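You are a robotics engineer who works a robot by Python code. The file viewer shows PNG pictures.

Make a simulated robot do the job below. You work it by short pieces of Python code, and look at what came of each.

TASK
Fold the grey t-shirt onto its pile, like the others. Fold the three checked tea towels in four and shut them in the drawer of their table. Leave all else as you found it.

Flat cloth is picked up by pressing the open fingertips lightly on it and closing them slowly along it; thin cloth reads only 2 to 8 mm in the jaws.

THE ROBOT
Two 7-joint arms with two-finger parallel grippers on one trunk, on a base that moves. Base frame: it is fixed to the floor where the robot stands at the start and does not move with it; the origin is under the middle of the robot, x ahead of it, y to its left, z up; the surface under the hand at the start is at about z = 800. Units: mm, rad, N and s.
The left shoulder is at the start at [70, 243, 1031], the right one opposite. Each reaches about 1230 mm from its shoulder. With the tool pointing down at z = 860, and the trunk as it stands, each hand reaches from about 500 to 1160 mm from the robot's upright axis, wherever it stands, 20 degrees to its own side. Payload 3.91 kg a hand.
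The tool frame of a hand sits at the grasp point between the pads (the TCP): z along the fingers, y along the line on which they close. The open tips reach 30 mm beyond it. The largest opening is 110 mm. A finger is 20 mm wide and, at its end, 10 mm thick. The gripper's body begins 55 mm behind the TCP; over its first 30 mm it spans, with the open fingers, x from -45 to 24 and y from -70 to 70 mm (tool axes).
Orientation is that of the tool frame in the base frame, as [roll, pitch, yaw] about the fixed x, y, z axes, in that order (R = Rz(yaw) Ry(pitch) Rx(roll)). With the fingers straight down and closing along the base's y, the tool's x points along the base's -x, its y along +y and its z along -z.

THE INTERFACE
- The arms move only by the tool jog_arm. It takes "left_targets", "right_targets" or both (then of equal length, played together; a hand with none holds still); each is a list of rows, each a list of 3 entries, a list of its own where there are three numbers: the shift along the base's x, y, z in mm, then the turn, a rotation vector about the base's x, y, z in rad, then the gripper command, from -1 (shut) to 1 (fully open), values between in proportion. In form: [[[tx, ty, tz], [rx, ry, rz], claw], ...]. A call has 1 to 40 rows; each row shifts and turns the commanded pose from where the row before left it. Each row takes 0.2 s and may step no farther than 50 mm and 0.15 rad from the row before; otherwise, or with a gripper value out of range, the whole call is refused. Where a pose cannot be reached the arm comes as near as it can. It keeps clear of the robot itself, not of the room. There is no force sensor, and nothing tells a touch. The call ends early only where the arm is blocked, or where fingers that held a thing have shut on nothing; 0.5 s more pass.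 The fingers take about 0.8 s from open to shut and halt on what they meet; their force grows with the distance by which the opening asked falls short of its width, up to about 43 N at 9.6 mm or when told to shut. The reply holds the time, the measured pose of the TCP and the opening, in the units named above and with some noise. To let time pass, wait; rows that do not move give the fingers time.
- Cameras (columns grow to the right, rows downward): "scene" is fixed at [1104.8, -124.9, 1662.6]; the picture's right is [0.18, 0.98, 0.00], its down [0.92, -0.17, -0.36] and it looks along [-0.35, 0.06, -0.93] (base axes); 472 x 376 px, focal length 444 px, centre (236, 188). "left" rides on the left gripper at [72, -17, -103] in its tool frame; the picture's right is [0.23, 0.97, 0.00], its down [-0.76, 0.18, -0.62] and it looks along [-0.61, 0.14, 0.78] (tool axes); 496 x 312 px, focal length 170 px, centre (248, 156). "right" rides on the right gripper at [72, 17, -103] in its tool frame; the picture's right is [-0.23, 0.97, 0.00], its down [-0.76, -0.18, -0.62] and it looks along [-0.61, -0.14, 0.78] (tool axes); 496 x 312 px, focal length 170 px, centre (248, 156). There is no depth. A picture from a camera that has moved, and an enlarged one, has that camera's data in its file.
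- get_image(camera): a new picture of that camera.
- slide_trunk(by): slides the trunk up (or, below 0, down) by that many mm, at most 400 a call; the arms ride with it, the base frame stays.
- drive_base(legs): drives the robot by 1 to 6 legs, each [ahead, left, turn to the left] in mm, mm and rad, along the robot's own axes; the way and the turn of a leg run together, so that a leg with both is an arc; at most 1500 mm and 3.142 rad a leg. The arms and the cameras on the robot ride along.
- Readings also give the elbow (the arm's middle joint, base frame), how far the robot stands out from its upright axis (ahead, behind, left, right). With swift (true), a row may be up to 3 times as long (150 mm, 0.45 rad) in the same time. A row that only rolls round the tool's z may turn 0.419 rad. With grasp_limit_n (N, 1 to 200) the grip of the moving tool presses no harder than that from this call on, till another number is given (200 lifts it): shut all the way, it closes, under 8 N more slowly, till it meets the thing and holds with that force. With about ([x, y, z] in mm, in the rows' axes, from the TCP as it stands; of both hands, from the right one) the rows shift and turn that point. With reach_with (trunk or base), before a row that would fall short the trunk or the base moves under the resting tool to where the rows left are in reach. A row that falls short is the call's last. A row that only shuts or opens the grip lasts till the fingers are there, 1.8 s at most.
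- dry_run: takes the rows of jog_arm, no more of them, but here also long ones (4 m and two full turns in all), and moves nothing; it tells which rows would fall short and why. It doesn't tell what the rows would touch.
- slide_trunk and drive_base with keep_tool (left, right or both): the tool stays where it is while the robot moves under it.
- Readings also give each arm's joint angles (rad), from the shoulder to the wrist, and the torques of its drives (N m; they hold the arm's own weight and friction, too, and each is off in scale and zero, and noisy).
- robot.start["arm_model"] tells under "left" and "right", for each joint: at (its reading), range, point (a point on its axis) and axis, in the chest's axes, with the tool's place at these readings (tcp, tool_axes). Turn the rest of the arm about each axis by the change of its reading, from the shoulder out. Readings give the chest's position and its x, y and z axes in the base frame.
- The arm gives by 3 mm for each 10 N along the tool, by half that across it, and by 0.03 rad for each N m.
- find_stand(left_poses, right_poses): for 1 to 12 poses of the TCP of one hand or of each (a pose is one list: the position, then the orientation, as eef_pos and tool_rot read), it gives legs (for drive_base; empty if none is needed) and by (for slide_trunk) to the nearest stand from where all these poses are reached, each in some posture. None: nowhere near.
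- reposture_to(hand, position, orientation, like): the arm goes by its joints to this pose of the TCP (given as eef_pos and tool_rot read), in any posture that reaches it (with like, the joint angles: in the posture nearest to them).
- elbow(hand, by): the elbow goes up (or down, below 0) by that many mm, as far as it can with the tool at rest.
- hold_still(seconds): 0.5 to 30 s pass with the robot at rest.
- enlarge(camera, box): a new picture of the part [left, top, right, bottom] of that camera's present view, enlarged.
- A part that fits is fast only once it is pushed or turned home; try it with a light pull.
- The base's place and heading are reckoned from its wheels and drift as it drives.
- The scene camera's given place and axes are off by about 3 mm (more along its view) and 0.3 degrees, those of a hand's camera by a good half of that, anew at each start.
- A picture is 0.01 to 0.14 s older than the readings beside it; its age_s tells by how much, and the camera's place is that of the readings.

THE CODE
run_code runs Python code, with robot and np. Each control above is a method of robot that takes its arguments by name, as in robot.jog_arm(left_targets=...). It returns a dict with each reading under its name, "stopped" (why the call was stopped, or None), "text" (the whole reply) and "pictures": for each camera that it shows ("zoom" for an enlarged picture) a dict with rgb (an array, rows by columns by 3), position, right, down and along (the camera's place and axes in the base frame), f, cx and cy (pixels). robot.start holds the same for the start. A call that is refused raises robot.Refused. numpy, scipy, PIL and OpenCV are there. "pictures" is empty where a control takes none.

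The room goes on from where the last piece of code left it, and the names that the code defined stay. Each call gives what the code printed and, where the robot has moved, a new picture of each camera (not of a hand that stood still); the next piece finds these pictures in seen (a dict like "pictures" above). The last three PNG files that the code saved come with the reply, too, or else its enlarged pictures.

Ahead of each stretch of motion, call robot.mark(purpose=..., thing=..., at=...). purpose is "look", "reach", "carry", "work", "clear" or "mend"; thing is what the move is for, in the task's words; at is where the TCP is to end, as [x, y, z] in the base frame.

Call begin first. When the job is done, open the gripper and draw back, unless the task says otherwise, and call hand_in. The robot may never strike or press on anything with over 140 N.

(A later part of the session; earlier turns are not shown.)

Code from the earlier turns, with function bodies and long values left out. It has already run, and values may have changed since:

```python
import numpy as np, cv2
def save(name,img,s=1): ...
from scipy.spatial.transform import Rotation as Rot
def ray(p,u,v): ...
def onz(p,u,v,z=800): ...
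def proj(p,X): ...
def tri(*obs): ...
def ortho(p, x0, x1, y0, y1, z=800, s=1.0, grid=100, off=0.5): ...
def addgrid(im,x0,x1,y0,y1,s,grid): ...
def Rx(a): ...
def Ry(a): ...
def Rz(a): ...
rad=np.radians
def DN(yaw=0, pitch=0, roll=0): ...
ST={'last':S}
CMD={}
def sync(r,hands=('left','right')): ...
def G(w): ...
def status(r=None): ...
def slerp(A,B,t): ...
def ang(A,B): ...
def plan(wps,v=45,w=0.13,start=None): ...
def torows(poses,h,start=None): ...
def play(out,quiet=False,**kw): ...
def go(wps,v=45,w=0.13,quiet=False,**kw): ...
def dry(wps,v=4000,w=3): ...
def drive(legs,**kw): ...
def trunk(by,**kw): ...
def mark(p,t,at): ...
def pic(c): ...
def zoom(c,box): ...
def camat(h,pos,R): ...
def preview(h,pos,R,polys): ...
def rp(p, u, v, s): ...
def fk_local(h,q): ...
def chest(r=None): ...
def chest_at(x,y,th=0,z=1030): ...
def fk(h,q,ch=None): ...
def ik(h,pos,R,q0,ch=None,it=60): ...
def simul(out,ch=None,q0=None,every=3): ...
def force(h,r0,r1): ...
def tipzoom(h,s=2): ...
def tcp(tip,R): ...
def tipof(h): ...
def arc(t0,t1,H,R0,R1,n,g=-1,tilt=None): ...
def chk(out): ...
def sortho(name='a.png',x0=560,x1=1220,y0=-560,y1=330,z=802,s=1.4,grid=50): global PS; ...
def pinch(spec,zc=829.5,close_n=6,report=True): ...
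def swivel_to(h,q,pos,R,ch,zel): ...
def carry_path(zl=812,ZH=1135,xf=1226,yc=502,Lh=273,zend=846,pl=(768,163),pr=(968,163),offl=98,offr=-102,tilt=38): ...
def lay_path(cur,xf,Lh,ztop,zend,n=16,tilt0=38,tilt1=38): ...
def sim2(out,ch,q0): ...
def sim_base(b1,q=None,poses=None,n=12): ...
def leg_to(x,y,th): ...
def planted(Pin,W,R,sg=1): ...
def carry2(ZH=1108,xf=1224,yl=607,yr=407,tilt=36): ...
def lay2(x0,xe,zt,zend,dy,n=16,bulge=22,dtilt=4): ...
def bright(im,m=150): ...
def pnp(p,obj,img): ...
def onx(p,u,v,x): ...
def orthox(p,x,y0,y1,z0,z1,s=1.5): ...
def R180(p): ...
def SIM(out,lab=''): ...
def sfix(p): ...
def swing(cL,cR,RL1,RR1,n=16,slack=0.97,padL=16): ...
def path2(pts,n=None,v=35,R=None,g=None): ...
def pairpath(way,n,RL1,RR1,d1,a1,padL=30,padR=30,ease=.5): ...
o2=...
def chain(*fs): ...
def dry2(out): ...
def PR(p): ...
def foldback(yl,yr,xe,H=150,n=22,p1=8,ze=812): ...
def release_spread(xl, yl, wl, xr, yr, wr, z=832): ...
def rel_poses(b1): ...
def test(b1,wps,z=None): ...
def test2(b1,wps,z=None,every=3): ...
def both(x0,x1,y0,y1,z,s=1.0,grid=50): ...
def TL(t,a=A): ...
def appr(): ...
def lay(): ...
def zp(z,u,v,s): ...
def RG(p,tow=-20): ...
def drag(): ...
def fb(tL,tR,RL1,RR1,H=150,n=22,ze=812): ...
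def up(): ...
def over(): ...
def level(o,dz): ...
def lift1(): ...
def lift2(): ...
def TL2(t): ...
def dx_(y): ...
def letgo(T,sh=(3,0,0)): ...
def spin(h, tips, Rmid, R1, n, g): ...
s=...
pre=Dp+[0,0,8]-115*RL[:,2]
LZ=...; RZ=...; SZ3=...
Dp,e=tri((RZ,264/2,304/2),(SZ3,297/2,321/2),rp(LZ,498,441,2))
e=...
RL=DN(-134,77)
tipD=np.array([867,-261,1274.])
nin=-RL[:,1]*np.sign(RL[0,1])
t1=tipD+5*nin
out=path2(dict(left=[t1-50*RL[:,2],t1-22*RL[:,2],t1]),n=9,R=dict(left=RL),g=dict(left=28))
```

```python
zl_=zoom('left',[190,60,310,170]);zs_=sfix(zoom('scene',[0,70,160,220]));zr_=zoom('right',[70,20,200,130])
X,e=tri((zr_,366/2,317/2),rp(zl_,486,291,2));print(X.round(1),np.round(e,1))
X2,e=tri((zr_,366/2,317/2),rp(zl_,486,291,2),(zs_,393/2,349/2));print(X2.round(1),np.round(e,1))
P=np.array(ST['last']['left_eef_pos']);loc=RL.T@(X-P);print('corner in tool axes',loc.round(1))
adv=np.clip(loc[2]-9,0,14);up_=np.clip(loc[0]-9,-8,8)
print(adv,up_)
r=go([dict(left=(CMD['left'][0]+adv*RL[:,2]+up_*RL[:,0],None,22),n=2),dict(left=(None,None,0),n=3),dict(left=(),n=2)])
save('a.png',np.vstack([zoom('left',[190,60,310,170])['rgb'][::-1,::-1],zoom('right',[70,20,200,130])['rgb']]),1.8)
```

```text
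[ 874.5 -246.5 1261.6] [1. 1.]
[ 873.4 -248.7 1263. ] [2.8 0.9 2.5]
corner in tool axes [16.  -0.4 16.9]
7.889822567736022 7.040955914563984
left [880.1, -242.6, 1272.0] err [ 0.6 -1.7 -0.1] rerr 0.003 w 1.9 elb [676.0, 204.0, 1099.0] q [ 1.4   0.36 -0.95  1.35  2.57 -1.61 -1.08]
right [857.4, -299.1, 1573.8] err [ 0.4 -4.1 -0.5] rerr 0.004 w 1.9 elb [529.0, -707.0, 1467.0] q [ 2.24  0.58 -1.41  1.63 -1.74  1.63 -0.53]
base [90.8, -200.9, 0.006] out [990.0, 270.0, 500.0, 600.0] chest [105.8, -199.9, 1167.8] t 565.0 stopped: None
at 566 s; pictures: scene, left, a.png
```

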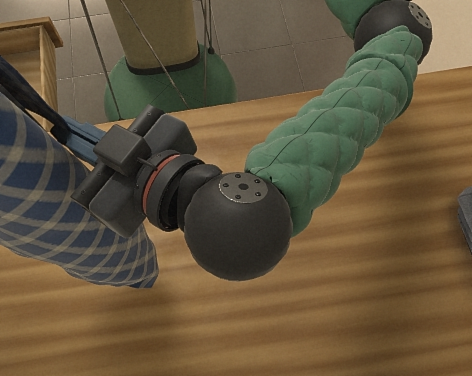

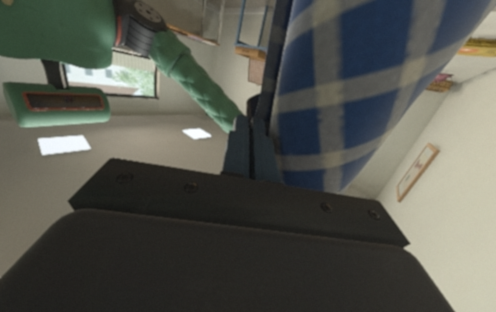

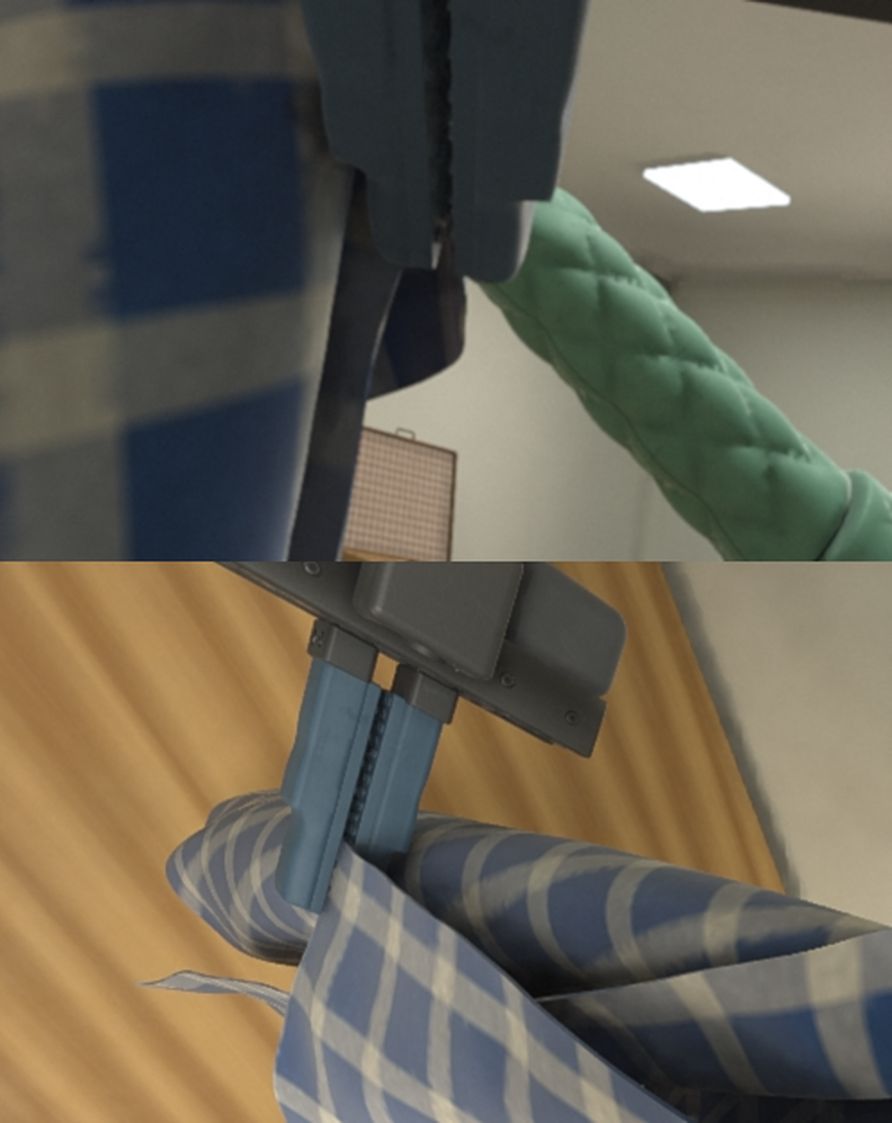

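```python
ch=chest();q0=np.array(ST['last']['right_joint angles']);tipA=np.array([800,-345,1480.])
def minrot(a_,b_):
    c_=np.cross(a_,b_);return Rot.from_rotvec(c_/np.linalg.norm(c_)*np.arctan2(np.linalg.norm(c_),a_@b_)).as_matrix()
zf=np.array([.55,.8,-.15]);zf/=np.linalg.norm(zf)
for it in range(5):
    RS=minrot(CMD['right'][1][:,2],zf)@CMD['right'][1]
    out=path2(dict(right=[tipA],left=[[835,-190,1290],[800,-140,1335]]),n=12,R=dict(right=RS,left=DN(-98,45)))
    s=sim2(out,ch,{h:np.array(ST['last'][h+'_joint angles']) for h in out});qS=s['right'][1][-1]
    f=fk('right',qS,ch)[3][4];f=f*np.sign(f@zf);dn=np.array([0,0,-1.])-f*(-f[2]);dn/=np.linalg.norm(dn)
    zf=f*np.cos(.4)+dn*np.sin(.4)
print(qS.round(2),f.round(2),RS.round(2));chk(out);SIM(out)
qF=qS+[0,0,0,0,np.pi,-2*qS[5],np.pi];print(qF.round(2))
for s_ in np.linspace(0,1,7):
    p,Rq,_,_=fk('right',qS+(qF-qS)*s_,ch);print((p+30*Rq[:,2]).round(),round(np.linalg.norm(p+30*Rq[:,2]-[800,-140,1335])))
def RGy(p,yaw=-76,tow=0): return Ry(-rad(p))@DN(yaw,tow)
sv={h:list(CMD[h]) for h in CMD};CMD.update({h:list(out[h][-1]) for h in out})
o2=chain(lambda:pairpath([[660,-200,1410],[520,-170,1400]],16,DN(-90,0,8),RGy(8),368,90),
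   lambda:pairpath([[498,-170,1340],[515,-170,1250]],7,DN(-90),RGy(0),370,90,ease=.3),
   lambda:pairpath([[640,-170,1130],[850,-170,985],[1050,-170,895],[1185,-170,860]],24,DN(-90,0,5),RGy(5,-85),372,90,ease=.3),
   lambda:fb([660,16],[660,-356],DN(-90,0,18),RGy(18)))
CMD.update(sv)
simul(o2,ch,{'right':qF,'left':s['left'][1][-1]},every=8)
```

```text
Traceback (most recent call last):
  File "code164", line 7, in <module>
    out=path2(dict(right=[tipA],left=[[835,-190,1290],[800,-140,1335]]),n=12,R=dict(right=RS,left=DN(-98,45)))
  File "code75", line 6, in path2
    seg=np.max([np.linalg.norm(np.diff(P[h],axis=0),axis=1) for h in P],axis=0);t=np.r_[0,np.cumsum(np.maximum(seg,1))]
ValueError: setting an array element with a sequence. The requested array has an inhomogeneous shape after 1 dimensions. The detected shape was (2,) + inhomogeneous part.
at 566 s; pictures: none, as the robot has not moved
```

```python
zf=np.array([.55,.8,-.15]);zf/=np.linalg.norm(zf)
for it in range(5):
    RS=minrot(CMD['right'][1][:,2],zf)@CMD['right'][1]
    out=path2(dict(right=[[845,-318,1520],tipA],left=[[830,-195,1285],[800,-140,1335]]),n=12,R=dict(right=RS,left=DN(-98,45)))
    s=sim2(out,ch,{h:np.array(ST['last'][h+'_joint angles']) for h in out});qS=s['right'][1][-1]
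    f=fk('right',qS,ch)[3][4];f=f*np.sign(f@zf);dn=np.array([0,0,-1.])-f*(-f[2]);dn/=np.linalg.norm(dn)
    zf=f*np.cos(.4)+dn*np.sin(.4)
print(qS.round(2),f.round(2),RS.round(2));chk(out);SIM(out)
qF=qS+[0,0,0,0,np.pi,-2*qS[5],np.pi];print(qF.round(2))
for s_ in np.linspace(0,1,7):
    p,Rq,_,_=fk('right',qS+(qF-qS)*s_,ch);print((p+30*Rq[:,2]).round(),round(np.linalg.norm(p+30*Rq[:,2]-[800,-140,1335])))
def RGy(p,yaw=-76,tow=0): return Ry(-rad(p))@DN(yaw,tow)
sv={h:list(CMD[h]) for h in CMD};CMD.update({h:list(out[h][-1]) for h in out})
try:
  o2=chain(lambda:pairpath([[660,-200,1410],[520,-170,1400]],16,DN(-90,0,8),RGy(8),368,90),
   lambda:pairpath([[498,-170,1340],[515,-170,1250]],7,DN(-90),RGy(0),370,90,ease=.3),
   lambda:pairpath([[640,-170,1130],[850,-170,985],[1050,-170,895],[1185,-170,860]],24,DN(-90,0,5),RGy(5,-85),372,90,ease=.3),
   lambda:fb([660,16],[660,-356],DN(-90,0,18),RGy(18)))
finally: CMD.update(sv)
simul(o2,ch,{'right':qF,'left':s['left'][1][-1]},every=8)
```

```text
[ 1.57  1.05 -0.97  2.04 -1.27  0.39 -1.21] [0.41 0.76 0.5 ] [[-0.85  0.25  0.47]
 [ 0.4  -0.28  0.87]
 [ 0.35  0.93  0.14]]
right 12 max step 14.1 0.126
left 12 max step 15.9 0.081
 right err 0.000 elb y -895.0 -722.0 zmin 1189.0 q end [ 1.57  1.05 -0.97  2.04 -1.27  0.39 -1.21] qmin [ 1.57  0.61 -1.39  1.66 -1.76  0.39 -1.21] qmax [ 2.21  1.05 -0.97  2.04 -1.27  1.55 -0.54]
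 left err 0.001 elb y 217.0 375.0 zmin 1100.0 q end [ 1.68  0.72 -1.09  1.73  2.2  -1.43 -0.54] qmin [ 1.4   0.38 -1.09  1.36  2.2  -1.59 -1.06] qmax [ 1.68  0.72 -0.96  1.73  2.55 -1.42 -0.54]
[ 1.57  1.05 -0.97  2.04  1.87 -0.39  1.93]
[ 800. -345. 1480.] 251
[ 770. -340. 1515.] 271
[ 767. -353. 1548.] 303
[ 787. -370. 1561.] 323
[ 811. -377. 1548.] 319
[ 821. -367. 1515.] 290
[ 800. -345. 1480.] 251
left 7 [ 660.  -46. 1438.] e0.000 elb [ 523.  418. 1329.] [ 1.95  0.82 -1.11  1.91  2.21 -1.74 -0.29]
left 15 [ 516.   14. 1430.] e0.000 elb [ 444.  455. 1385.] [ 2.19  0.93 -1.18  2.17  2.3  -1.99 -0.11]
left 23 [ 531.   15. 1262.] e0.000 elb [ 448.  486. 1303.] [ 1.98  1.02 -1.29  2.37  2.19 -1.83 -0.11]
left 31 [ 723.   15. 1095.] e0.000 elb [ 505.  463. 1218.] [ 1.71  0.95 -1.48  2.14  1.71 -1.68 -0.37]
left 39 [985.  16. 948.] e0.000 elb [ 607.  357. 1154.] [ 1.54  0.69 -1.58  1.51  1.5  -1.5  -0.74]
left 47 [1181.   16.  904.] e0.000 elb [ 690.  176. 1129.] [ 1.5   0.31 -1.57  0.71  1.51 -1.41 -1.17]
left 55 [1007.   16. 1015.] e0.000 elb [ 608.  357. 1185.] [ 1.61  0.68 -1.57  1.51  1.47 -1.48 -0.74]
left 63 [695.  16. 927.] e0.000 elb [ 477.  486. 1149.] [ 1.52  1.02 -1.65  2.33  1.2  -1.43 -0.24]
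left 68 [651.  16. 841.] e0.001 elb [ 463.  492. 1107.] [ 1.39  1.04 -1.74  2.39  0.95 -1.37 -0.14]
left worst 0.001 elbow min [ 438.  169. 1107.] max [ 691.  493. 1385.]
right 7 [ 646. -362. 1428.] e0.000 elb [ 431. -896. 1301.] [ 1.98  1.06 -1.14  2.2   1.86 -1.22  2.47]
right 15 [ 516. -354. 1430.] e0.000 elb [ 461. -816. 1427.] [ 2.27  0.83 -1.27  2.15  2.31 -1.9   2.84]
right 23 [ 531. -355. 1262.] e0.000 elb [ 484. -842. 1348.] [ 2.07  0.9  -1.39  2.35  2.2  -1.74  2.87]
right 31 [ 723. -355. 1095.] e0.000 elb [ 542. -823. 1255.] [ 1.8   0.85 -1.6   2.13  1.75 -1.61  2.66]
right 39 [ 985. -356.  948.] e0.000 elb [ 632. -720. 1182.] [ 1.61  0.61 -1.69  1.5   1.56 -1.44  2.34]
right 47 [1181. -356.  904.] e0.001 elb [ 699. -537. 1141.] [ 1.53  0.25 -1.67  0.69  1.58 -1.39  1.93]
right 55 [1007. -356. 1015.] e0.000 elb [ 630. -719. 1216.] [ 1.68  0.61 -1.68  1.5   1.52 -1.43  2.32]
right 63 [ 695. -356.  927.] e0.000 elb [ 536. -838. 1184.] [ 1.64  0.89 -1.78  2.31  1.22 -1.4   2.82]
right 68 [ 651. -356.  841.] e0.001 elb [ 533. -840. 1136.] [ 1.52  0.89 -1.88  2.38  0.97 -1.35  2.92]
right worst 0.001 elbow min [ 420. -914. 1134.] max [ 700. -531. 1427.]
at 566 s; pictures: none, as the robot has not moved
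```

```python
zf=np.array([.47,.78,-.40]);zf/=np.linalg.norm(zf);RS=minrot(CMD['right'][1][:,2],zf)@CMD['right'][1]
out=path2(dict(right=[[845,-320,1490],[800,-350,1420]],left=[[828,-200,1265],[800,-145,1280]]),n=11,R=dict(right=RS,left=DN(-98,48)))
chk(out);SIM(out)
if dry2(out):
    mark('work','blue tea towel, unwind the hem',out['right'][-1][0])
    r=play(out)
    q=np.array(r['right_joint angles']);print('forearm',fk('right',q,chest())[3][4].round(2))
    save('a.png',pic('scene')['rgb'],2);save('b.png',pic('right')['rgb'],2)
```

```text
right 11 max step 18.9 0.096
left 11 max step 15.6 0.085
 right err 0.000 elb y -883.0 -719.0 zmin 1243.0 q end [ 1.76  1.01 -1.09  1.98 -1.26  0.95 -0.91] qmin [ 1.76  0.61 -1.39  1.65 -1.73  0.95 -0.91] qmax [ 2.21  1.01 -1.09  1.98 -1.26  1.58 -0.55]
 left err 0.001 elb y 219.0 389.0 zmin 1099.0 q end [ 1.59  0.75 -1.09  1.8   2.17 -1.34 -0.57] qmin [ 1.39  0.39 -1.09  1.36  2.17 -1.59 -1.06] qmax [ 1.59  0.75 -0.96  1.8   2.55 -1.34 -0.57]
every row is in reach
left [803.4, -124.2, 1300.3] err [ 0.3 -1.3  0.2] rerr 0.002 w 1.9 elb [579.0, 390.0, 1195.0] q [ 1.6   0.75 -1.08  1.81  2.17 -1.34 -0.55]
right [786.5, -374.8, 1432.2] err [ 0.7 -1.3  0.1] rerr 0.003 w 1.9 elb [467.0, -884.0, 1244.0] q [ 1.76  1.02 -1.07  1.99 -1.26  0.96 -0.9 ]
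base [90.8, -200.9, 0.006] out [790.0, 270.0, 680.0, 780.0] chest [104.1, -200.0, 1166.5] t 569.9 stopped: None
forearm [0.38 0.77 0.52]
at 571 s; pictures: scene, right, left, a.png, b.png
```

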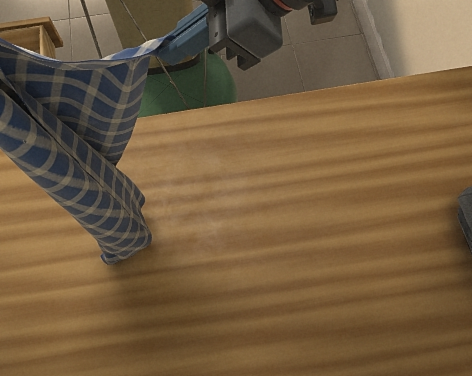

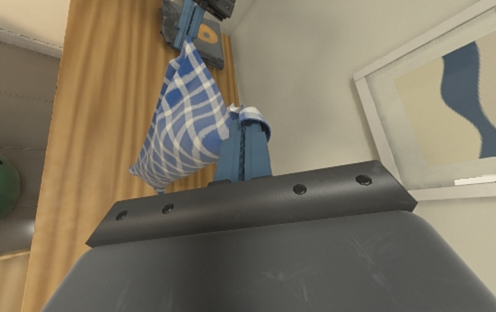

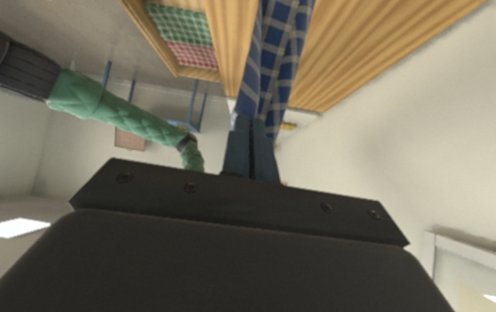

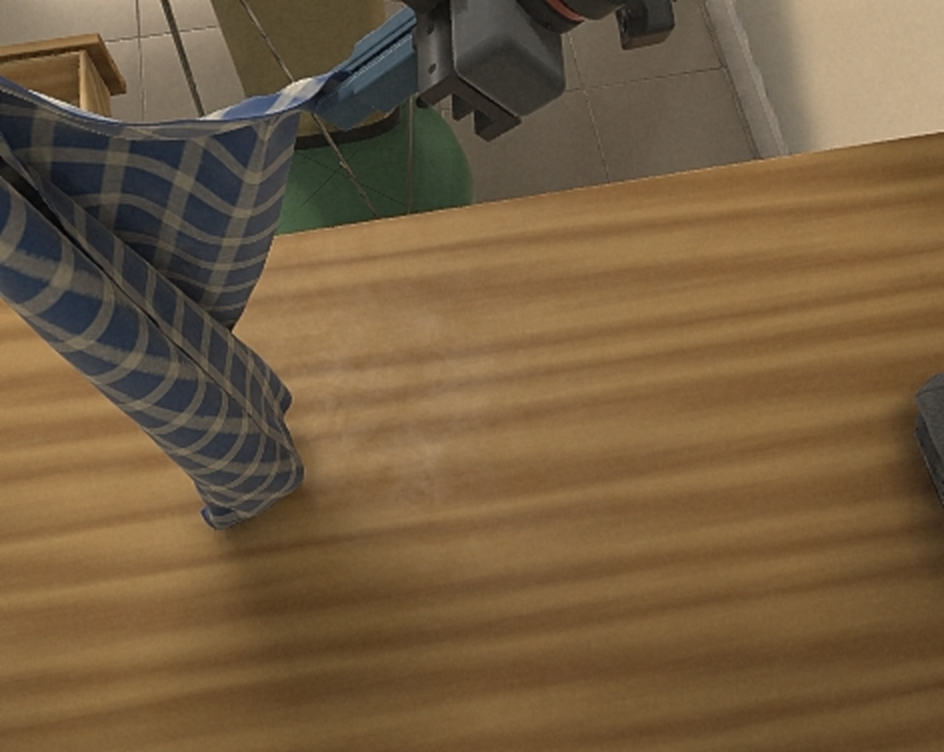

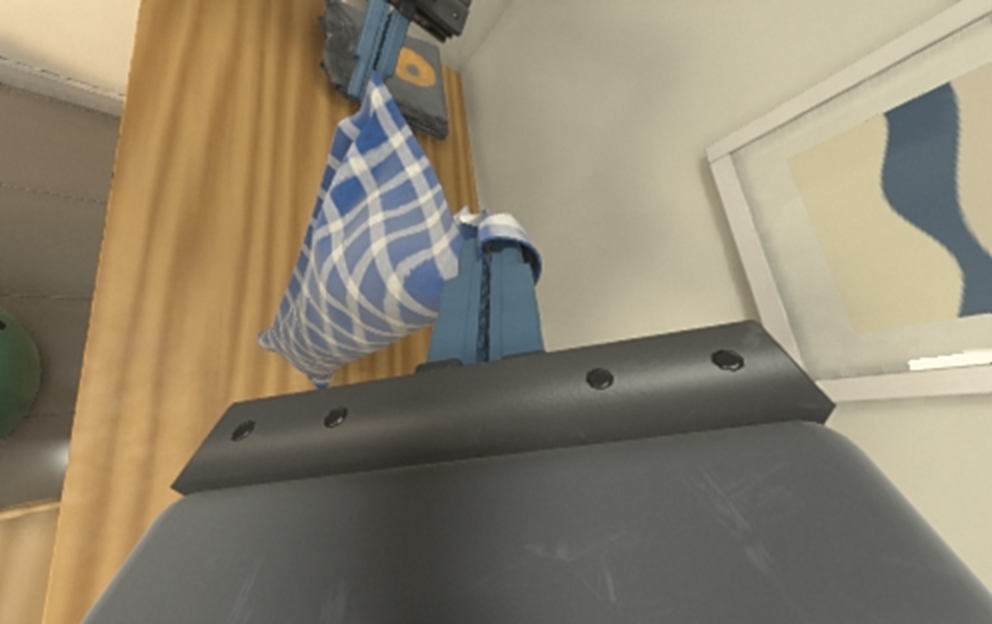

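```python
from scipy.optimize import least_squares
ch=chest();q=np.array(ST['last']['right_joint angles']);p0,R0_,_,_=fk('right',q,ch)
def ikz(qs,p,R,ez):
    def f(x):
        pp,RR_,pts,_=fk('right',x,ch);return np.r_[(pp-p),300*Rot.from_matrix(RR_@R.T).as_rotvec(),pts[3][2]-ez]
    return least_squares(f,qs).x
def pathinfo(qa,qb):
    T=[];el=[];gap=[]
    for s_ in np.linspace(0,1,21):
        p,Rq,_,_=fk('right',qa+(qb-qa)*s_,ch);t=p+30*Rq[:,2];T.append(t);el.append(np.degrees(np.arcsin(Rq[2,2])))
        cam=p+Rq@[85,17,-103];gap.append(np.linalg.norm((cam-t)[:2]) if cam[2]<t[2] else 999)
    T=np.array(T);return 'zmax %.0f zmin %.0f dmaxD %.0f dminD %.0f elev %.0f camgap %.0f'%(T[:,2].max(),T[:,2].min(),np.linalg.norm(T-tipof('left'),axis=1).max(),np.linalg.norm(T-tipof('left'),axis=1).min(),max(el),min(gap))
qq=q.copy();sol={}
for ez in range(1250,1760,50):
    qq=ikz(qq,p0,R0_,ez);qf=qq+[0,0,0,0,np.pi,-2*qq[5],np.pi];sol[ez]=(qq.copy(),qf)
    print(ez,qq.round(2),'| direct',pathinfo(q,qf),'| after elbow',pathinfo(qq,qf))
```

```text
1250 [ 1.79  1.02 -1.11  1.99 -1.25  0.94 -0.9 ] | direct zmax 1628 zmin 1428 dmaxD 410 dminD 253 elev 31 camgap 77 | after elbow zmax 1627 zmin 1428 dmaxD 409 dminD 253 elev 30 camgap 78
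1300 [ 2.02  1.06 -1.39  1.99 -1.14  0.82 -0.96] | direct zmax 1616 zmin 1428 dmaxD 393 dminD 252 elev 27 camgap 85 | after elbow zmax 1604 zmin 1428 dmaxD 386 dminD 254 elev 24 camgap 94
1350 [ 2.26  1.07 -1.69  1.99 -1.    0.71 -1.05] | direct zmax 1604 zmin 1428 dmaxD 374 dminD 249 elev 23 camgap 94 | after elbow zmax 1581 zmin 1428 dmaxD 366 dminD 254 elev 17 camgap 109
1400 [ 2.49  1.04 -1.97  1.99 -0.83  0.61 -1.18] | direct zmax 1592 zmin 1428 dmaxD 354 dminD 246 elev 20 camgap 101 | after elbow zmax 1558 zmin 1428 dmaxD 349 dminD 254 elev 11 camgap 121
1450 [ 2.68  0.98 -2.22  1.99 -0.61  0.53 -1.36] | direct zmax 1580 zmin 1428 dmaxD 332 dminD 243 elev 17 camgap 108 | after elbow zmax 1537 zmin 1428 dmaxD 336 dminD 254 elev 6 camgap 132
1500 [ 2.83  0.89 -2.44  1.99 -0.31  0.47 -1.61] | direct zmax 1568 zmin 1428 dmaxD 311 dminD 236 elev 15 camgap 114 | after elbow zmax 1517 zmin 1428 dmaxD 328 dminD 254 elev 0 camgap 141
1550 [ 2.94  0.78 -2.62  1.99  0.06  0.45 -1.93] | direct zmax 1553 zmin 1424 dmaxD 292 dminD 230 elev 13 camgap 121 | after elbow zmax 1500 zmin 1424 dmaxD 327 dminD 254 elev -4 camgap 149
1600 [ 3.03  0.65 -2.78  1.99  0.46  0.49 -2.27] | direct zmax 1535 zmin 1402 dmaxD 273 dminD 196 elev 11 camgap 131 | after elbow zmax 1487 zmin 1411 dmaxD 334 dminD 254 elev -8 camgap 155
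1650 [ 3.09  0.47 -2.95  1.99  0.83  0.61 -2.57] | direct zmax 1510 zmin 1351 dmaxD 254 dminD 134 elev 8 camgap 142 | after elbow zmax 1479 zmin 1391 dmaxD 354 dminD 254 elev -10 camgap 158
1700 [ 3.11  0.15 -3.19  1.99  1.22  0.91 -2.83] | direct zmax 1466 zmin 1233 dmaxD 254 dminD 45 elev 3 camgap 156 | after elbow zmax 1479 zmin 1358 dmaxD 410 dminD 254 elev -10 camgap 999
1750 [ 3.11  0.01 -3.3   2.    1.34  1.05 -2.88] | direct zmax 1450 zmin 1178 dmaxD 255 dminD 58 elev 1 camgap 158 | after elbow zmax 1485 zmin 1349 dmaxD 439 dminD 255 elev -9 camgap 999
at 571 s; pictures: none, as the robot has not moved
```

```python
pe=p0+[-10,5,-35]
qq=ikz(sol[1450][0],pe,R0_,1440);qf=qq+[0,0,0,0,np.pi,-2*qq[5],np.pi];print(qf.round(2),pathinfo(q,qf))
pos=CMD['right'][0]+[-10,5,-35];ori=Rot.from_matrix(CMD['right'][1]).as_euler('xyz')
mark('work','blue tea towel, unwind the hem',pos)
r=robot.reposture_to(hand='right',position=[float(x) for x in pos],orientation=[float(x) for x in ori],like=[float(x) for x in qf])
ST['last']=r;sync(r);status(r);print(r['text'][:300])
save('a.png',pic('scene')['rgb'],2);save('b.png',pic('right')['rgb'],2)
```

```text
[ 2.67  1.   -2.25  2.05  2.48 -0.47  1.81] zmax 1559 zmin 1393 dmaxD 313 dminD 232 elev 16 camgap 110
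Traceback (most recent call last):
  File "code168", line 5, in <module>
    r=robot.reposture_to(hand='right',position=[float(x) for x in pos],orientation=[float(x) for x in ori],like=[float(x) for x in qf])
Refused: it found no way there; nothing moved
at 571 s; pictures: scene
```

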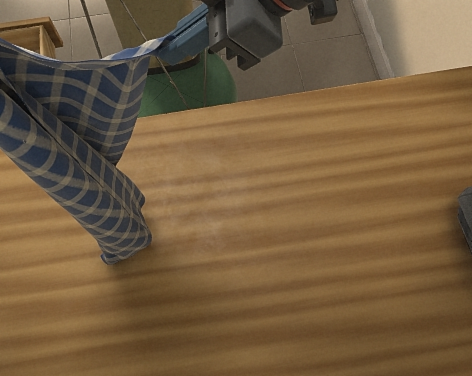

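```python
r0=ST['last']
try:
    r=robot.reposture_to(hand='right',position=[float(x) for x in r0['right_eef_pos']],orientation=[float(x) for x in r0['right_tool_rot']],like=[float(x) for x in r0['right_joint angles']])
    ST['last']=r;print(r['text'][:400]);status(r)
except robot.Refused as e: print('refused',e)
```

```text
clock: 574.7
left_eef_pos: [803.4, -124.3, 1300.2]
left_tool_rot: [-3.14, 0.836, 1.431]
left_width: 1.9
left_joint angles: [1.595, 0.754, -1.079, 1.812, 2.171, -1.344, -0.553]
left_joint torques: [43.18, 0.48, 12.73, -3.06, 0.41, 0.71, 0.26]
left_elbow: [579.0, 390.0, 1196.0]
right_eef_pos: [786.9, -375.1, 1432.3]
right_tool_rot: [2.061, -0.531, 2.335]
right_width: 1.9
right_joint angles: [2.581, 
left [803.4, -124.3, 1300.2] err [ 0.3 -1.4  0.1] rerr 0.002 w 1.9 elb [579.0, 390.0, 1196.0] q [ 1.6   0.75 -1.08  1.81  2.17 -1.34 -0.55]
right [786.9, -375.1, 1432.3] err [ 1.1 -1.6  0.2] rerr 0.005 w 1.9 elb [348.0, -882.0, 1425.0] q [ 2.58  1.01 -2.1   1.99 -0.73  0.57 -1.26]
base [90.8, -200.9, 0.006] out [790.0, 270.0, 680.0, 780.0] chest [103.3, -200.1, 1167.3] t 574.7 stopped: None
at 575 s; pictures: scene
```

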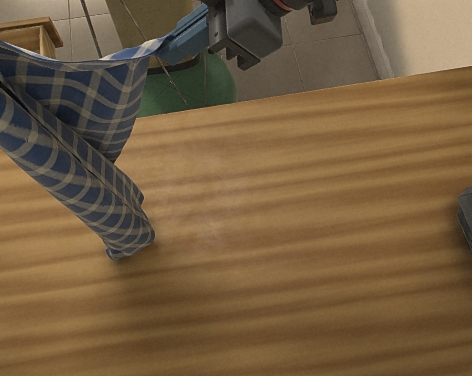

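```python
q=np.array(ST['last']['right_joint angles']);ch=chest();qf=q+[0,0,0,0,np.pi,-2*q[5],np.pi];print(qf.round(2),pathinfo(q,qf))
r0=ST['last'];done=False
for dpos in ([0,0,-20],[0,0,0]):
    try:
        pos=np.array(r0['right_eef_pos'])+dpos
        r=robot.reposture_to(hand='right',position=[float(x) for x in pos],orientation=[float(x) for x in r0['right_tool_rot']],like=[float(x) for x in qf])
        ST['last']=r;sync(r);status(r);done=True;break
    except robot.Refused as e: print(dpos,'refused',e)
if done: save('a.png',pic('scene')['rgb'],2);save('b.png',pic('right')['rgb'],2)
```

```text
[ 2.58  1.01 -2.1   1.99  2.41 -0.57  1.88] zmax 1548 zmin 1428 dmaxD 342 dminD 254 elev 8 camgap 127
[0, 0, -20] refused it found no way there; nothing moved
[0, 0, 0] refused it found no way there; nothing moved
at 575 s; pictures: scene
```

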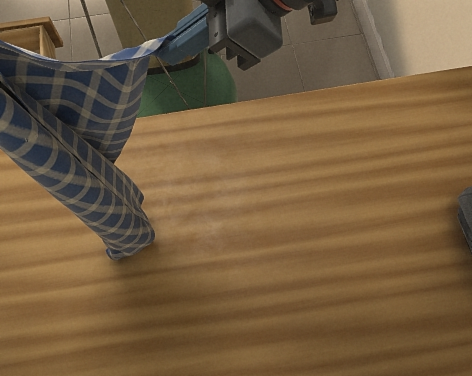

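```python
sync(ST['last'],['right']);CMD['right'][2]=-1
q=np.array(ST['last']['right_joint angles']);ch=chest()
qz=q.copy();qz[5]=0
pA,RA,_,_=fk('right',q,ch);pZ,RZ_,_,_=fk('right',qz,ch)
Rline=RZ_@RA.T@CMD['right'][1];pline=CMD['right'][0]+(pZ-pA)
print(pline.round(),Rline[:,2].round(2),np.linalg.norm(pline+30*Rline[:,2]-tipof('left')))
def roll_rows(p,R,tot,n): return [[p.copy(),R@Rz(tot*i/n),-1] for i in range(1,n+1)]
oa=plan([dict(right=(pline,Rline))],w=0.14)
o={'right':oa['right']+roll_rows(pline,Rline,2*np.pi,16)+[[x[0],x[1],-1] for x in oa['right'][::-1][1:]]+[list(CMD['right'])]}
chk(o);simul(o,ch,{'right':q},every=2)
dry(o)
```

```text
[ 816. -379. 1535.] [0.63 0.77 0.14] 336.100087397839
right 26 max step 21.4 0.393
right 1 [ 799. -377. 1474.] e0.000 elb [ 354. -886. 1414.] [ 2.54  1.02 -2.07  1.97 -0.74  0.36 -1.27]
right 3 [ 810. -378. 1515.] e0.000 elb [ 357. -885. 1413.] [ 2.53  1.02 -2.05  1.97 -0.76  0.14 -1.25]
right 5 [ 816. -379. 1535.] e0.001 elb [ 360. -882. 1417.] [ 2.53  1.01 -2.06  1.97 -0.57  0.01 -1.04]
right 7 [ 816. -379. 1535.] e0.000 elb [ 359. -882. 1418.] [ 2.54  1.01 -2.07  1.97 -0.18  0.01 -0.65]
right 9 [ 816. -379. 1535.] e0.000 elb [ 358. -881. 1420.] [ 2.54  1.01 -2.08  1.97  0.22  0.01 -0.25]
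right 11 [ 816. -379. 1535.] e0.001 elb [ 357. -881. 1422.] [ 2.55  1.   -2.09  1.97  0.61  0.01  0.14]
right 13 [ 816. -379. 1535.] e0.000 elb [ 355. -880. 1425.] [ 2.56  1.   -2.1   1.97  1.    0.02  0.54]
right 15 [ 816. -379. 1535.] e0.001 elb [ 348. -875. 1437.] [ 2.61  0.98 -2.16  1.97  1.39  0.05  0.96]
right 17 [ 816. -379. 1535.] e0.000 elb [ 332. -864. 1464.] [ 2.7   0.95 -2.28  1.97  1.52  0.12  1.65]
right 19 [ 816. -379. 1535.] e0.000 elb [ 326. -858. 1475.] [ 2.73  0.93 -2.33  1.97  1.55  0.14  2.43]
right 21 [ 810. -378. 1515.] e0.126 elb [ 267. -832. 1530.] [ 2.95  0.84 -2.55  2.04  1.49  0.14  2.98]
right 23 [ 799. -377. 1474.] e0.217 elb [ 267. -831. 1531.] [ 2.95  0.84 -2.55  2.11  1.47  0.02  2.98]
right 25 [ 787. -375. 1432.] e0.000 elb [ 373. -888. 1394.] [ 2.44  1.03 -1.95  1.97  2.3  -0.62  1.96]
right worst 0.217 elbow min [ 267. -891. 1391.] max [ 373. -831. 1531.]
right hand would fall short: row 22, 23, 24, 25, 26 (row 22: joint 3, 7 at its end (1 is at the shoulder); short by 6.0 mm and 0.052 rad; another posture of the arm reaches the last pose; with reach_with the robot looks for a place from which the rows are in reach)
at 575 s; pictures: scene
```

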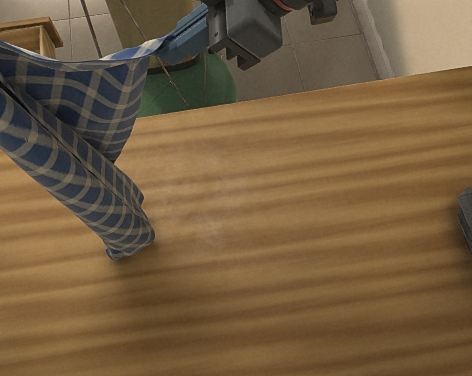

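```python
def fkrows(keys,w=0.145):
    Q=[keys[0]]
    for a_,b_ in zip(keys[:-1],keys[1:]): Q+=[a_+(b_-a_)*t for t in np.linspace(0,1,200)[1:]]
    F=[fk('right',x,ch)[:2] for x in Q];cum=np.r_[0,np.cumsum([ang(F[i][1],F[i+1][1]) for i in range(len(F)-1)])]
    n=int(np.ceil(cum[-1]/w));idx=[int(np.argmin(abs(cum-cum[-1]*k/n))) for k in range(1,n+1)]
    dR=F[0][1].T@CMD['right'][1];dp=CMD['right'][0]-F[0][0]
    return [[F[i][0]+dp,F[i][1]@dR,-1] for i in idx]
def kq(j5,j6,j7): return np.r_[q[:4],j5,j6,j7]
best=None
for lab,keys in {'cone first':[q,kq(0.4,.3,-1.2),kq(2.45,.28,-.2),kq(2.45,-.57,1.0)],
                 'pass first':[q,kq(-.73,-.25,-.4),kq(1.8,-.35,.3),kq(2.41,-.57,1.0)]}.items():
    rows=fkrows(keys);T=np.array([x[0]+30*x[1][:,2] for x in rows])
    gap=min([np.linalg.norm((x[1]@[85,17,-133])[:2]) for x in rows if (x[1]@[85,17,-133])[2]<0]+[999])
    print(lab,len(rows),'tips',T.min(0).round(),T.max(0).round(),'camgap',round(gap),'dD',np.linalg.norm(T-[810,-150,1350],axis=1).max().round())
    o={'right':rows};simul(o,ch,{'right':q},every=6);print(dry2(o))
```

```text
cone first 40 tips [ 774. -377. 1422.] [ 838. -318. 1599.] camgap 86 dD 337.0
right 5 [ 764. -346. 1498.] e0.000 elb [ 379. -890. 1385.] [ 2.4   1.04 -1.89  1.97 -0.2   0.4  -1.  ]
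right 11 [ 768. -351. 1542.] e0.000 elb [ 390. -893. 1366.] [ 2.32  1.05 -1.79  1.97  0.24  0.24 -0.61]
right 17 [ 776. -363. 1570.] e0.000 elb [ 407. -895. 1339.] [ 2.19  1.06 -1.64  1.97  0.69  0.13 -0.25]
right 23 [ 796. -381. 1586.] e0.000 elb [ 465. -885. 1250.] [ 1.79  1.02 -1.13  1.97  1.04 -0.15  0.12]
right 29 [ 819. -397. 1580.] e0.000 elb [ 525. -846. 1167.] [ 1.49  0.89 -0.73  1.97  1.02 -0.47  0.81]
right 35 [ 807. -370. 1492.] e0.000 elb [ 512. -857. 1185.] [ 1.55  0.92 -0.81  1.97  1.6  -0.8   1.06]
right 39 [ 784. -373. 1434.] e0.000 elb [ 502. -864. 1199.] [ 1.59  0.95 -0.87  1.97  1.81 -1.06  1.41]
right worst 0.000 elbow min [ 361. -895. 1167.] max [ 525. -846. 1416.]
every row is in reach
True
pass first 40 tips [ 802. -405. 1421.] [ 881. -347. 1590.] camgap 144 dD 338.0
right 5 [ 817. -380. 1539.] e0.000 elb [ 362. -883. 1413.] [ 2.52  1.01 -2.04  1.97 -0.51 -0.   -0.88]
right 11 [ 832. -407. 1574.] e0.000 elb [ 378. -890. 1386.] [ 2.41  1.04 -1.91  1.97 -0.13 -0.24 -0.55]
right 17 [ 851. -420. 1547.] e0.000 elb [ 369. -887. 1401.] [ 2.47  1.03 -1.98  1.97  0.41 -0.3  -0.2 ]
right 23 [ 854. -418. 1510.] e0.000 elb [ 360. -882. 1416.] [ 2.53  1.01 -2.06  1.97  0.98 -0.32  0.11]
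right 29 [ 837. -400. 1477.] e0.000 elb [ 358. -882. 1418.] [ 2.54  1.01 -2.07  1.97  1.66 -0.35  0.3 ]
right 35 [ 813. -387. 1447.] e0.000 elb [ 361. -883. 1414.] [ 2.52  1.01 -2.05  1.97  2.09 -0.49  0.72]
right 39 [ 787. -375. 1433.] e0.000 elb [ 361. -883. 1414.] [ 2.52  1.01 -2.05  1.97  2.37 -0.58  1.03]
right worst 0.000 elbow min [ 353. -891. 1377.] max [ 383. -879. 1428.]
every row is in reach
True
at 575 s; pictures: scene
```

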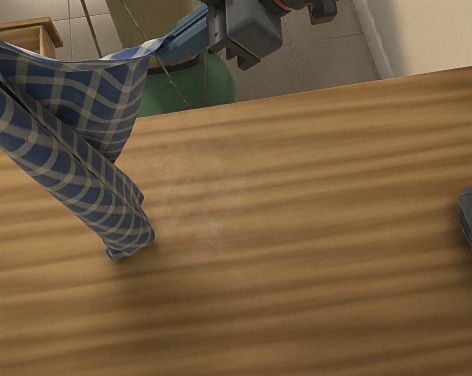

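```python
rows=fkrows([q,kq(-.73,-.25,-.4),kq(1.8,-.35,.3),kq(2.41,-.57,1.0)])
for x in rows:
    t=x[0]+30*x[1][:,2];x[0]=x[0]+[0,0,-.2*(t[2]-1420)]
ol=path2(dict(left=[[815,-185,1375]]),n=8)['left'];ol=ol+[ol[-1]]*(len(rows)-8)
o={'right':rows,'left':ol}
print([int(np.linalg.norm(a_[0]+30*a_[1][:,2]-b_[0]-30*b_[1][:,2])) for a_,b_ in zip(rows,ol)])
chk(o);s=SIM(o)
if s['right'][1][-1][5]<-.3 and dry2(o):
    mark('work','blue tea towel, unwind the hem',rows[-1][0])
    r=play(o)
    save('a.png',pic('scene')['rgb'],2);save('b.png',pic('right')['rgb'],2)
```

```text
[247, 245, 243, 242, 243, 245, 250, 257, 265, 268, 270, 272, 273, 274, 275, 274, 274, 273, 271, 268, 266, 262, 258, 254, 248, 243, 237, 231, 224, 217, 211, 207, 203, 199, 194, 190, 185, 181, 177, 173]
right 40 max step 15.3 0.145
left 40 max step 15.1 0.000
 right err 0.000 elb y -899.0 -880.0 zmin 1354.0 q end [ 2.45  1.03 -1.95  1.97  2.29 -0.62  1.08] qmin [ 2.3   1.   -2.12  1.97 -0.71 -0.62 -1.19] qmax [ 2.56  1.07 -1.82  2.01  2.29  0.46  1.08]
 left err 0.001 elb y 333.0 382.0 zmin 1197.0 q end [ 1.71  0.62 -1.07  1.64  2.2  -1.41 -0.51] qmin [ 1.6   0.62 -1.08  1.64  2.17 -1.41 -0.56] qmax [ 1.71  0.74 -1.07  1.78  2.2  -1.35 -0.51]
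every row is in reach
left [818.7, -163.7, 1395.4] err [ 0.6 -0.8  0.3] rerr 0.002 w 1.9 elb [612.0, 336.0, 1252.0] q [ 1.72  0.63 -1.06  1.66  2.2  -1.41 -0.5 ]
right [787.0, -375.8, 1432.9] err [-0.3 -0.7  0.3] rerr 0.003 w 1.9 elb [364.0, -889.0, 1398.0] q [ 2.47  1.04 -1.96  1.99  2.29 -0.62  1.1 ]
base [90.8, -200.9, 0.006] out [810.0, 270.0, 630.0, 780.0] chest [103.7, -200.7, 1166.3] t 584.2 stopped: None
at 586 s; pictures: scene, right, left, a.png, b.png
```

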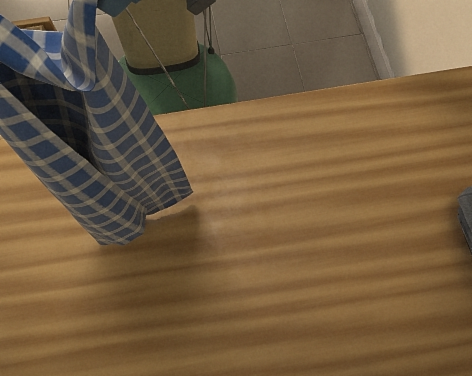

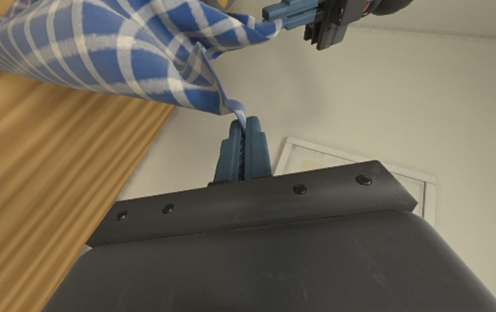

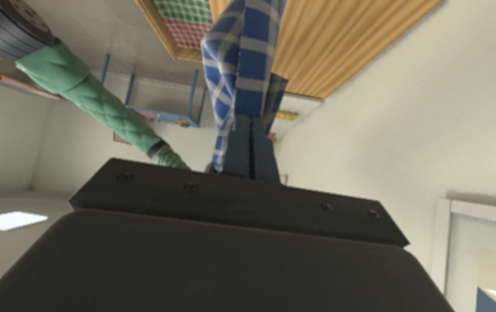

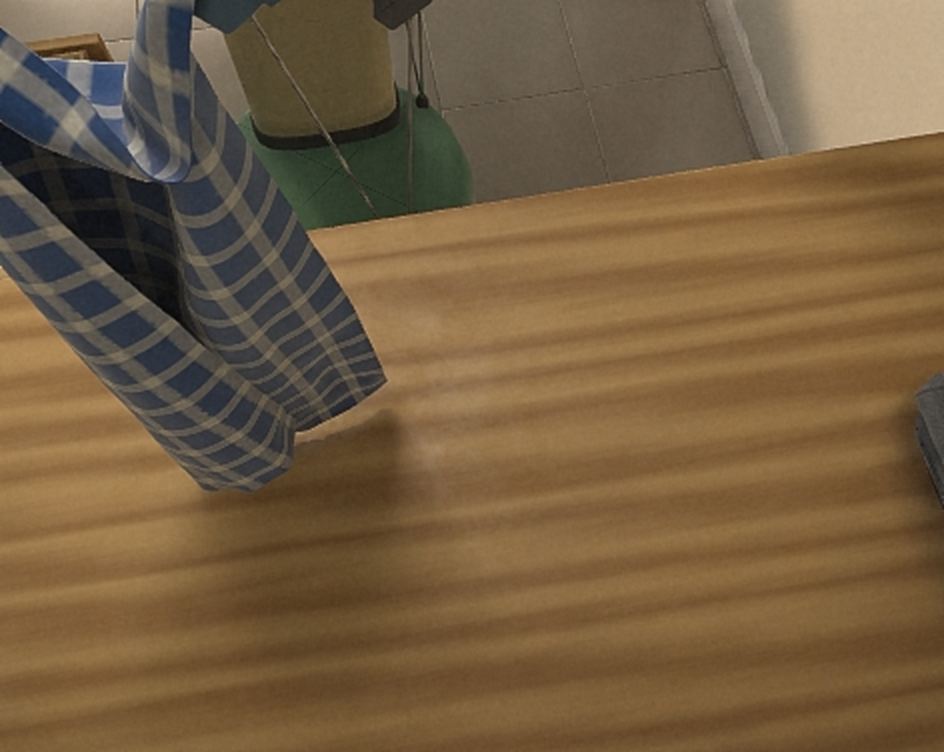

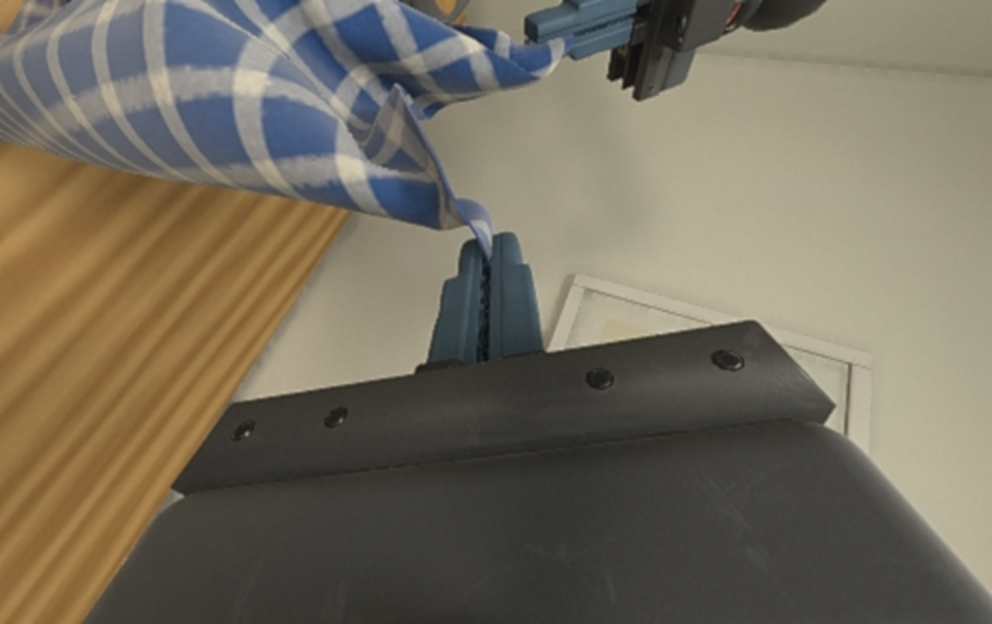

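```python
out=pairpath([[690,-215,1415],[515,-170,1405]],17,Ry(-rad(14))@DN(-90,8),RGy(12,-76,-6),352,90)
chk(out);SIM(out)
if dry2(out):
    mark('work','blue tea towel, spread',out['left'][-1][0])
    r=play(out)
    ps=pic('scene');pl=pic('left');pr=pic('right')
    save('a.png',ps['rgb'],2);save('b.png',np.vstack([pl['rgb'][::-1,::-1],pr['rgb']]),2)
```

```text
left 17 max step 26.7 0.058
right 17 max step 21.1 0.103
 left err 0.001 elb y 339.0 466.0 zmin 1255.0 q end [ 2.12  0.96 -1.06  2.2   2.24 -1.9  -0.11] qmin [ 1.72  0.64 -1.08  1.66  2.17 -1.9  -0.5 ] qmax [ 2.12  0.96 -1.06  2.2   2.24 -1.43 -0.11]
 right err 0.001 elb y -886.0 -814.0 zmin 1407.0 q end [ 2.95  0.82 -2.05  2.17  2.49 -1.48  2.47] qmin [ 2.5   0.82 -2.19  1.99  2.17 -1.48  1.16] qmax [ 2.95  1.02 -1.99  2.17  2.49 -0.63  2.47]
every row is in reach
left [507.8, 8.9, 1434.3] err [-0.  -1.3  0.5] rerr 0.005 w 1.9 elb [441.0, 465.0, 1365.0] q [ 2.13  0.95 -1.05  2.21  2.25 -1.9  -0.09]
right [508.4, -349.1, 1434.7] err [-1.1 -0.1  0.4] rerr 0.005 w 1.9 elb [324.0, -835.0, 1505.0] q [ 2.72  0.88 -1.75  2.18  2.41 -1.6   2.62]
base [90.8, -200.9, 0.006] out [460.0, 270.0, 760.0, 720.0] chest [100.1, -198.9, 1167.9] t 590.9 stopped: None
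at 593 s; pictures: scene, right, left, a.png, b.png
```

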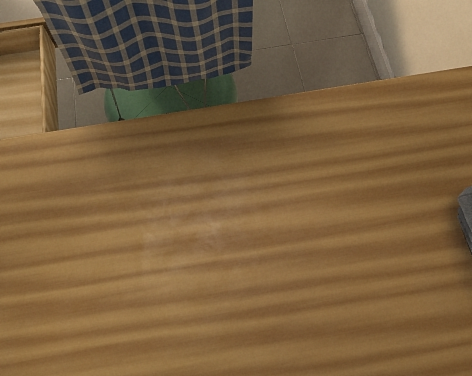

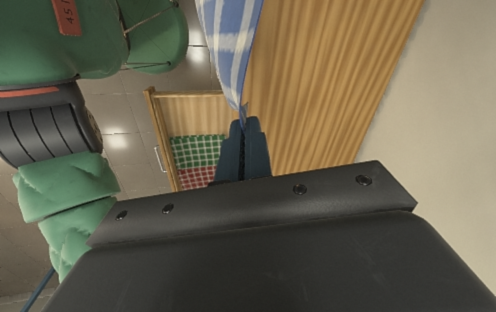

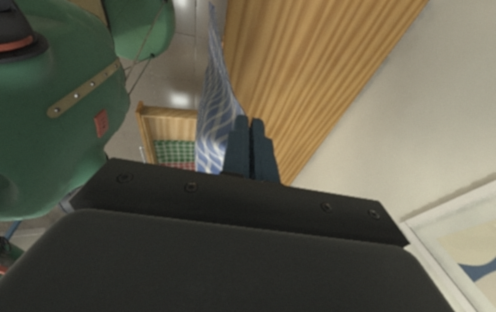

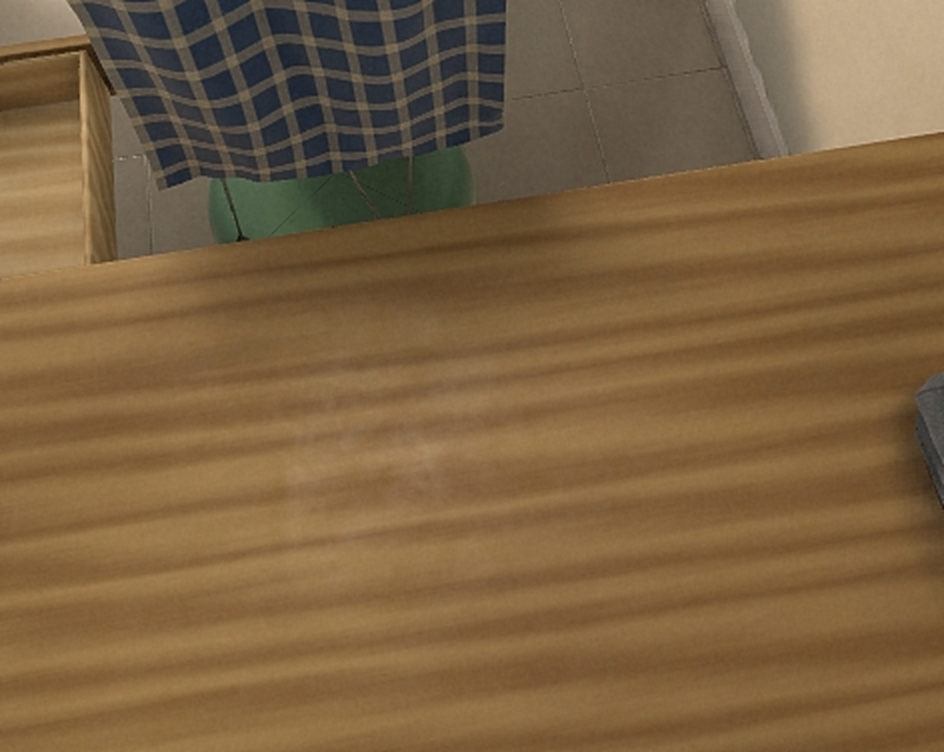

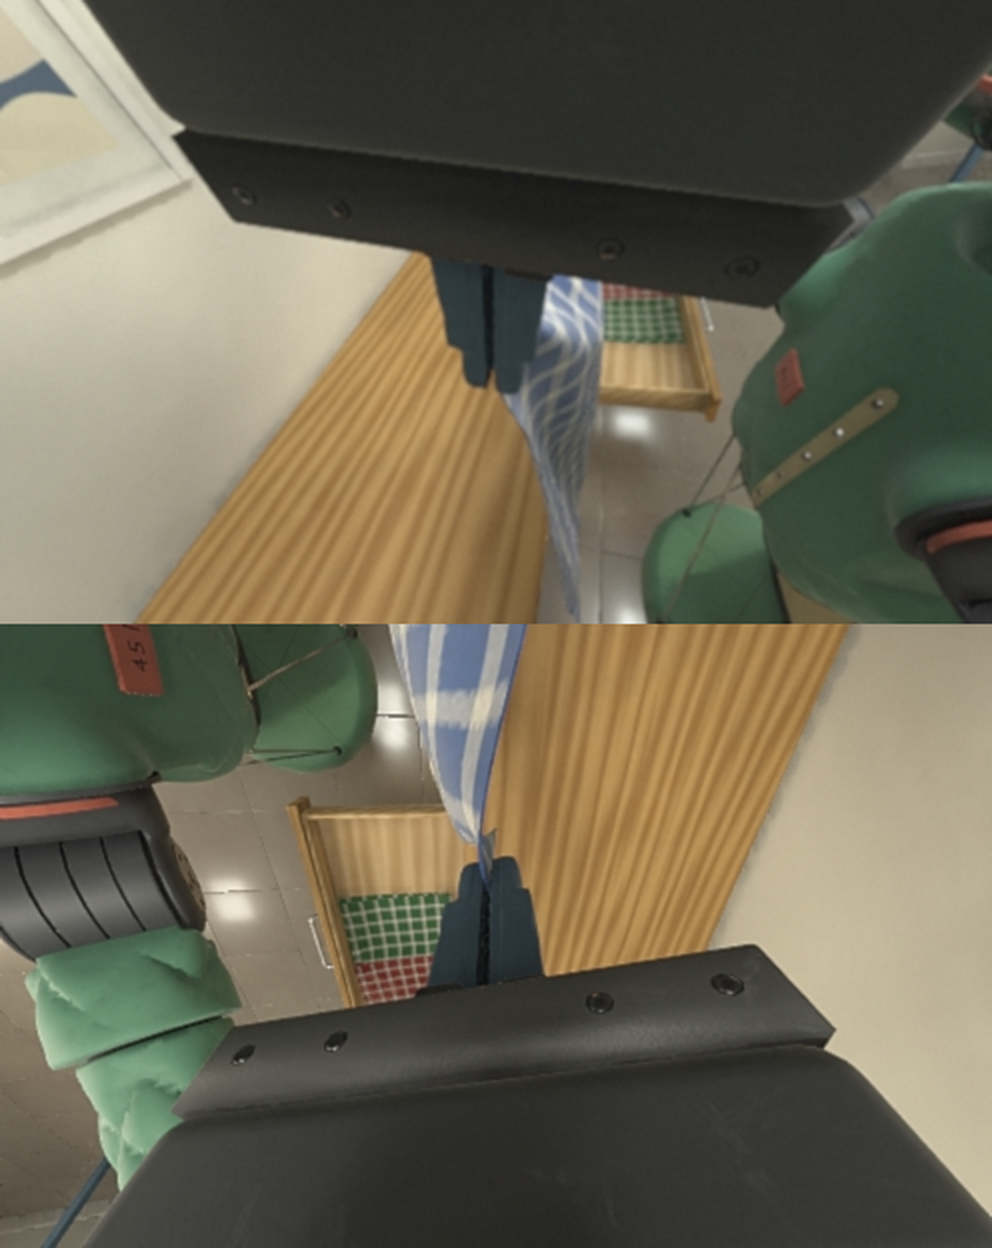

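```python
P=sfix(ps);print(onz(P,80,95,835).round(),onz(P,252,64,835).round())
def drag():
    return chain(lambda:pairpath([[510,-170,1330],[525,-170,1250]],6,DN(-90,6,2),RGy(2,-78,-6),362,90,ease=.3),
       lambda:pairpath([[640,-170,1130],[850,-170,985],[1050,-170,895],[1190,-170,860]],24,DN(-90,6,3),RGy(3,-88,-6),366,90,ease=.3))
out=drag();chk(out);SIM(out)
if dry2(out):
    mark('work','blue tea towel, lay flat',out['left'][-1][0])
    r=play(out)
    sortho('a.png',560,1220,-480,140,s=1.5)
    save('b.png',np.vstack([pic('left')['rgb'][::-1,::-1],pic('right')['rgb'][::-1,::-1]]),1.6)
```

```text
[ 517. -370.  835.] [504.  13. 835.]
left 30 max step 38.3 0.041
right 30 max step 38.3 0.034
 left err 0.001 elb y 142.0 495.0 zmin 1111.0 q end [ 1.45  0.25 -1.48  0.54  1.54 -1.43 -1.29] qmin [ 1.45  0.25 -1.49  0.54  1.53 -1.88 -1.29] qmax [ 2.09  1.04 -1.07  2.36  2.25 -1.43 -0.09]
 right err 0.001 elb y -850.0 -494.0 zmin 1163.0 q end [ 1.59  0.16 -2.02  0.52  2.07 -1.29  1.82] qmin [ 1.59  0.16 -2.14  0.52  1.9  -1.57  1.82] qmax [ 2.68  0.92 -1.78  2.34  2.4  -1.12  2.67]
every row is in reach
left [1188.8, 15.4, 888.7] err [ 0.4 -0.7 -1.1] rerr 0.005 w 1.9 elb [685.0, 181.0, 1117.0] q [ 1.47  0.32 -1.48  0.7   1.54 -1.43 -1.21]
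right [1188.5, -356.2, 888.4] err [-0.  -0.1 -1.4] rerr 0.003 w 1.9 elb [697.0, -532.0, 1188.0] q [ 1.64  0.23 -2.04  0.68  2.05 -1.25  1.9 ]
base [90.8, -200.9, 0.006] out [1150.0, 270.0, 460.0, 430.0] chest [110.4, -198.6, 1165.5] t 599.1 stopped: None
at 600 s; pictures: scene, right, left, a.png, b.png
```

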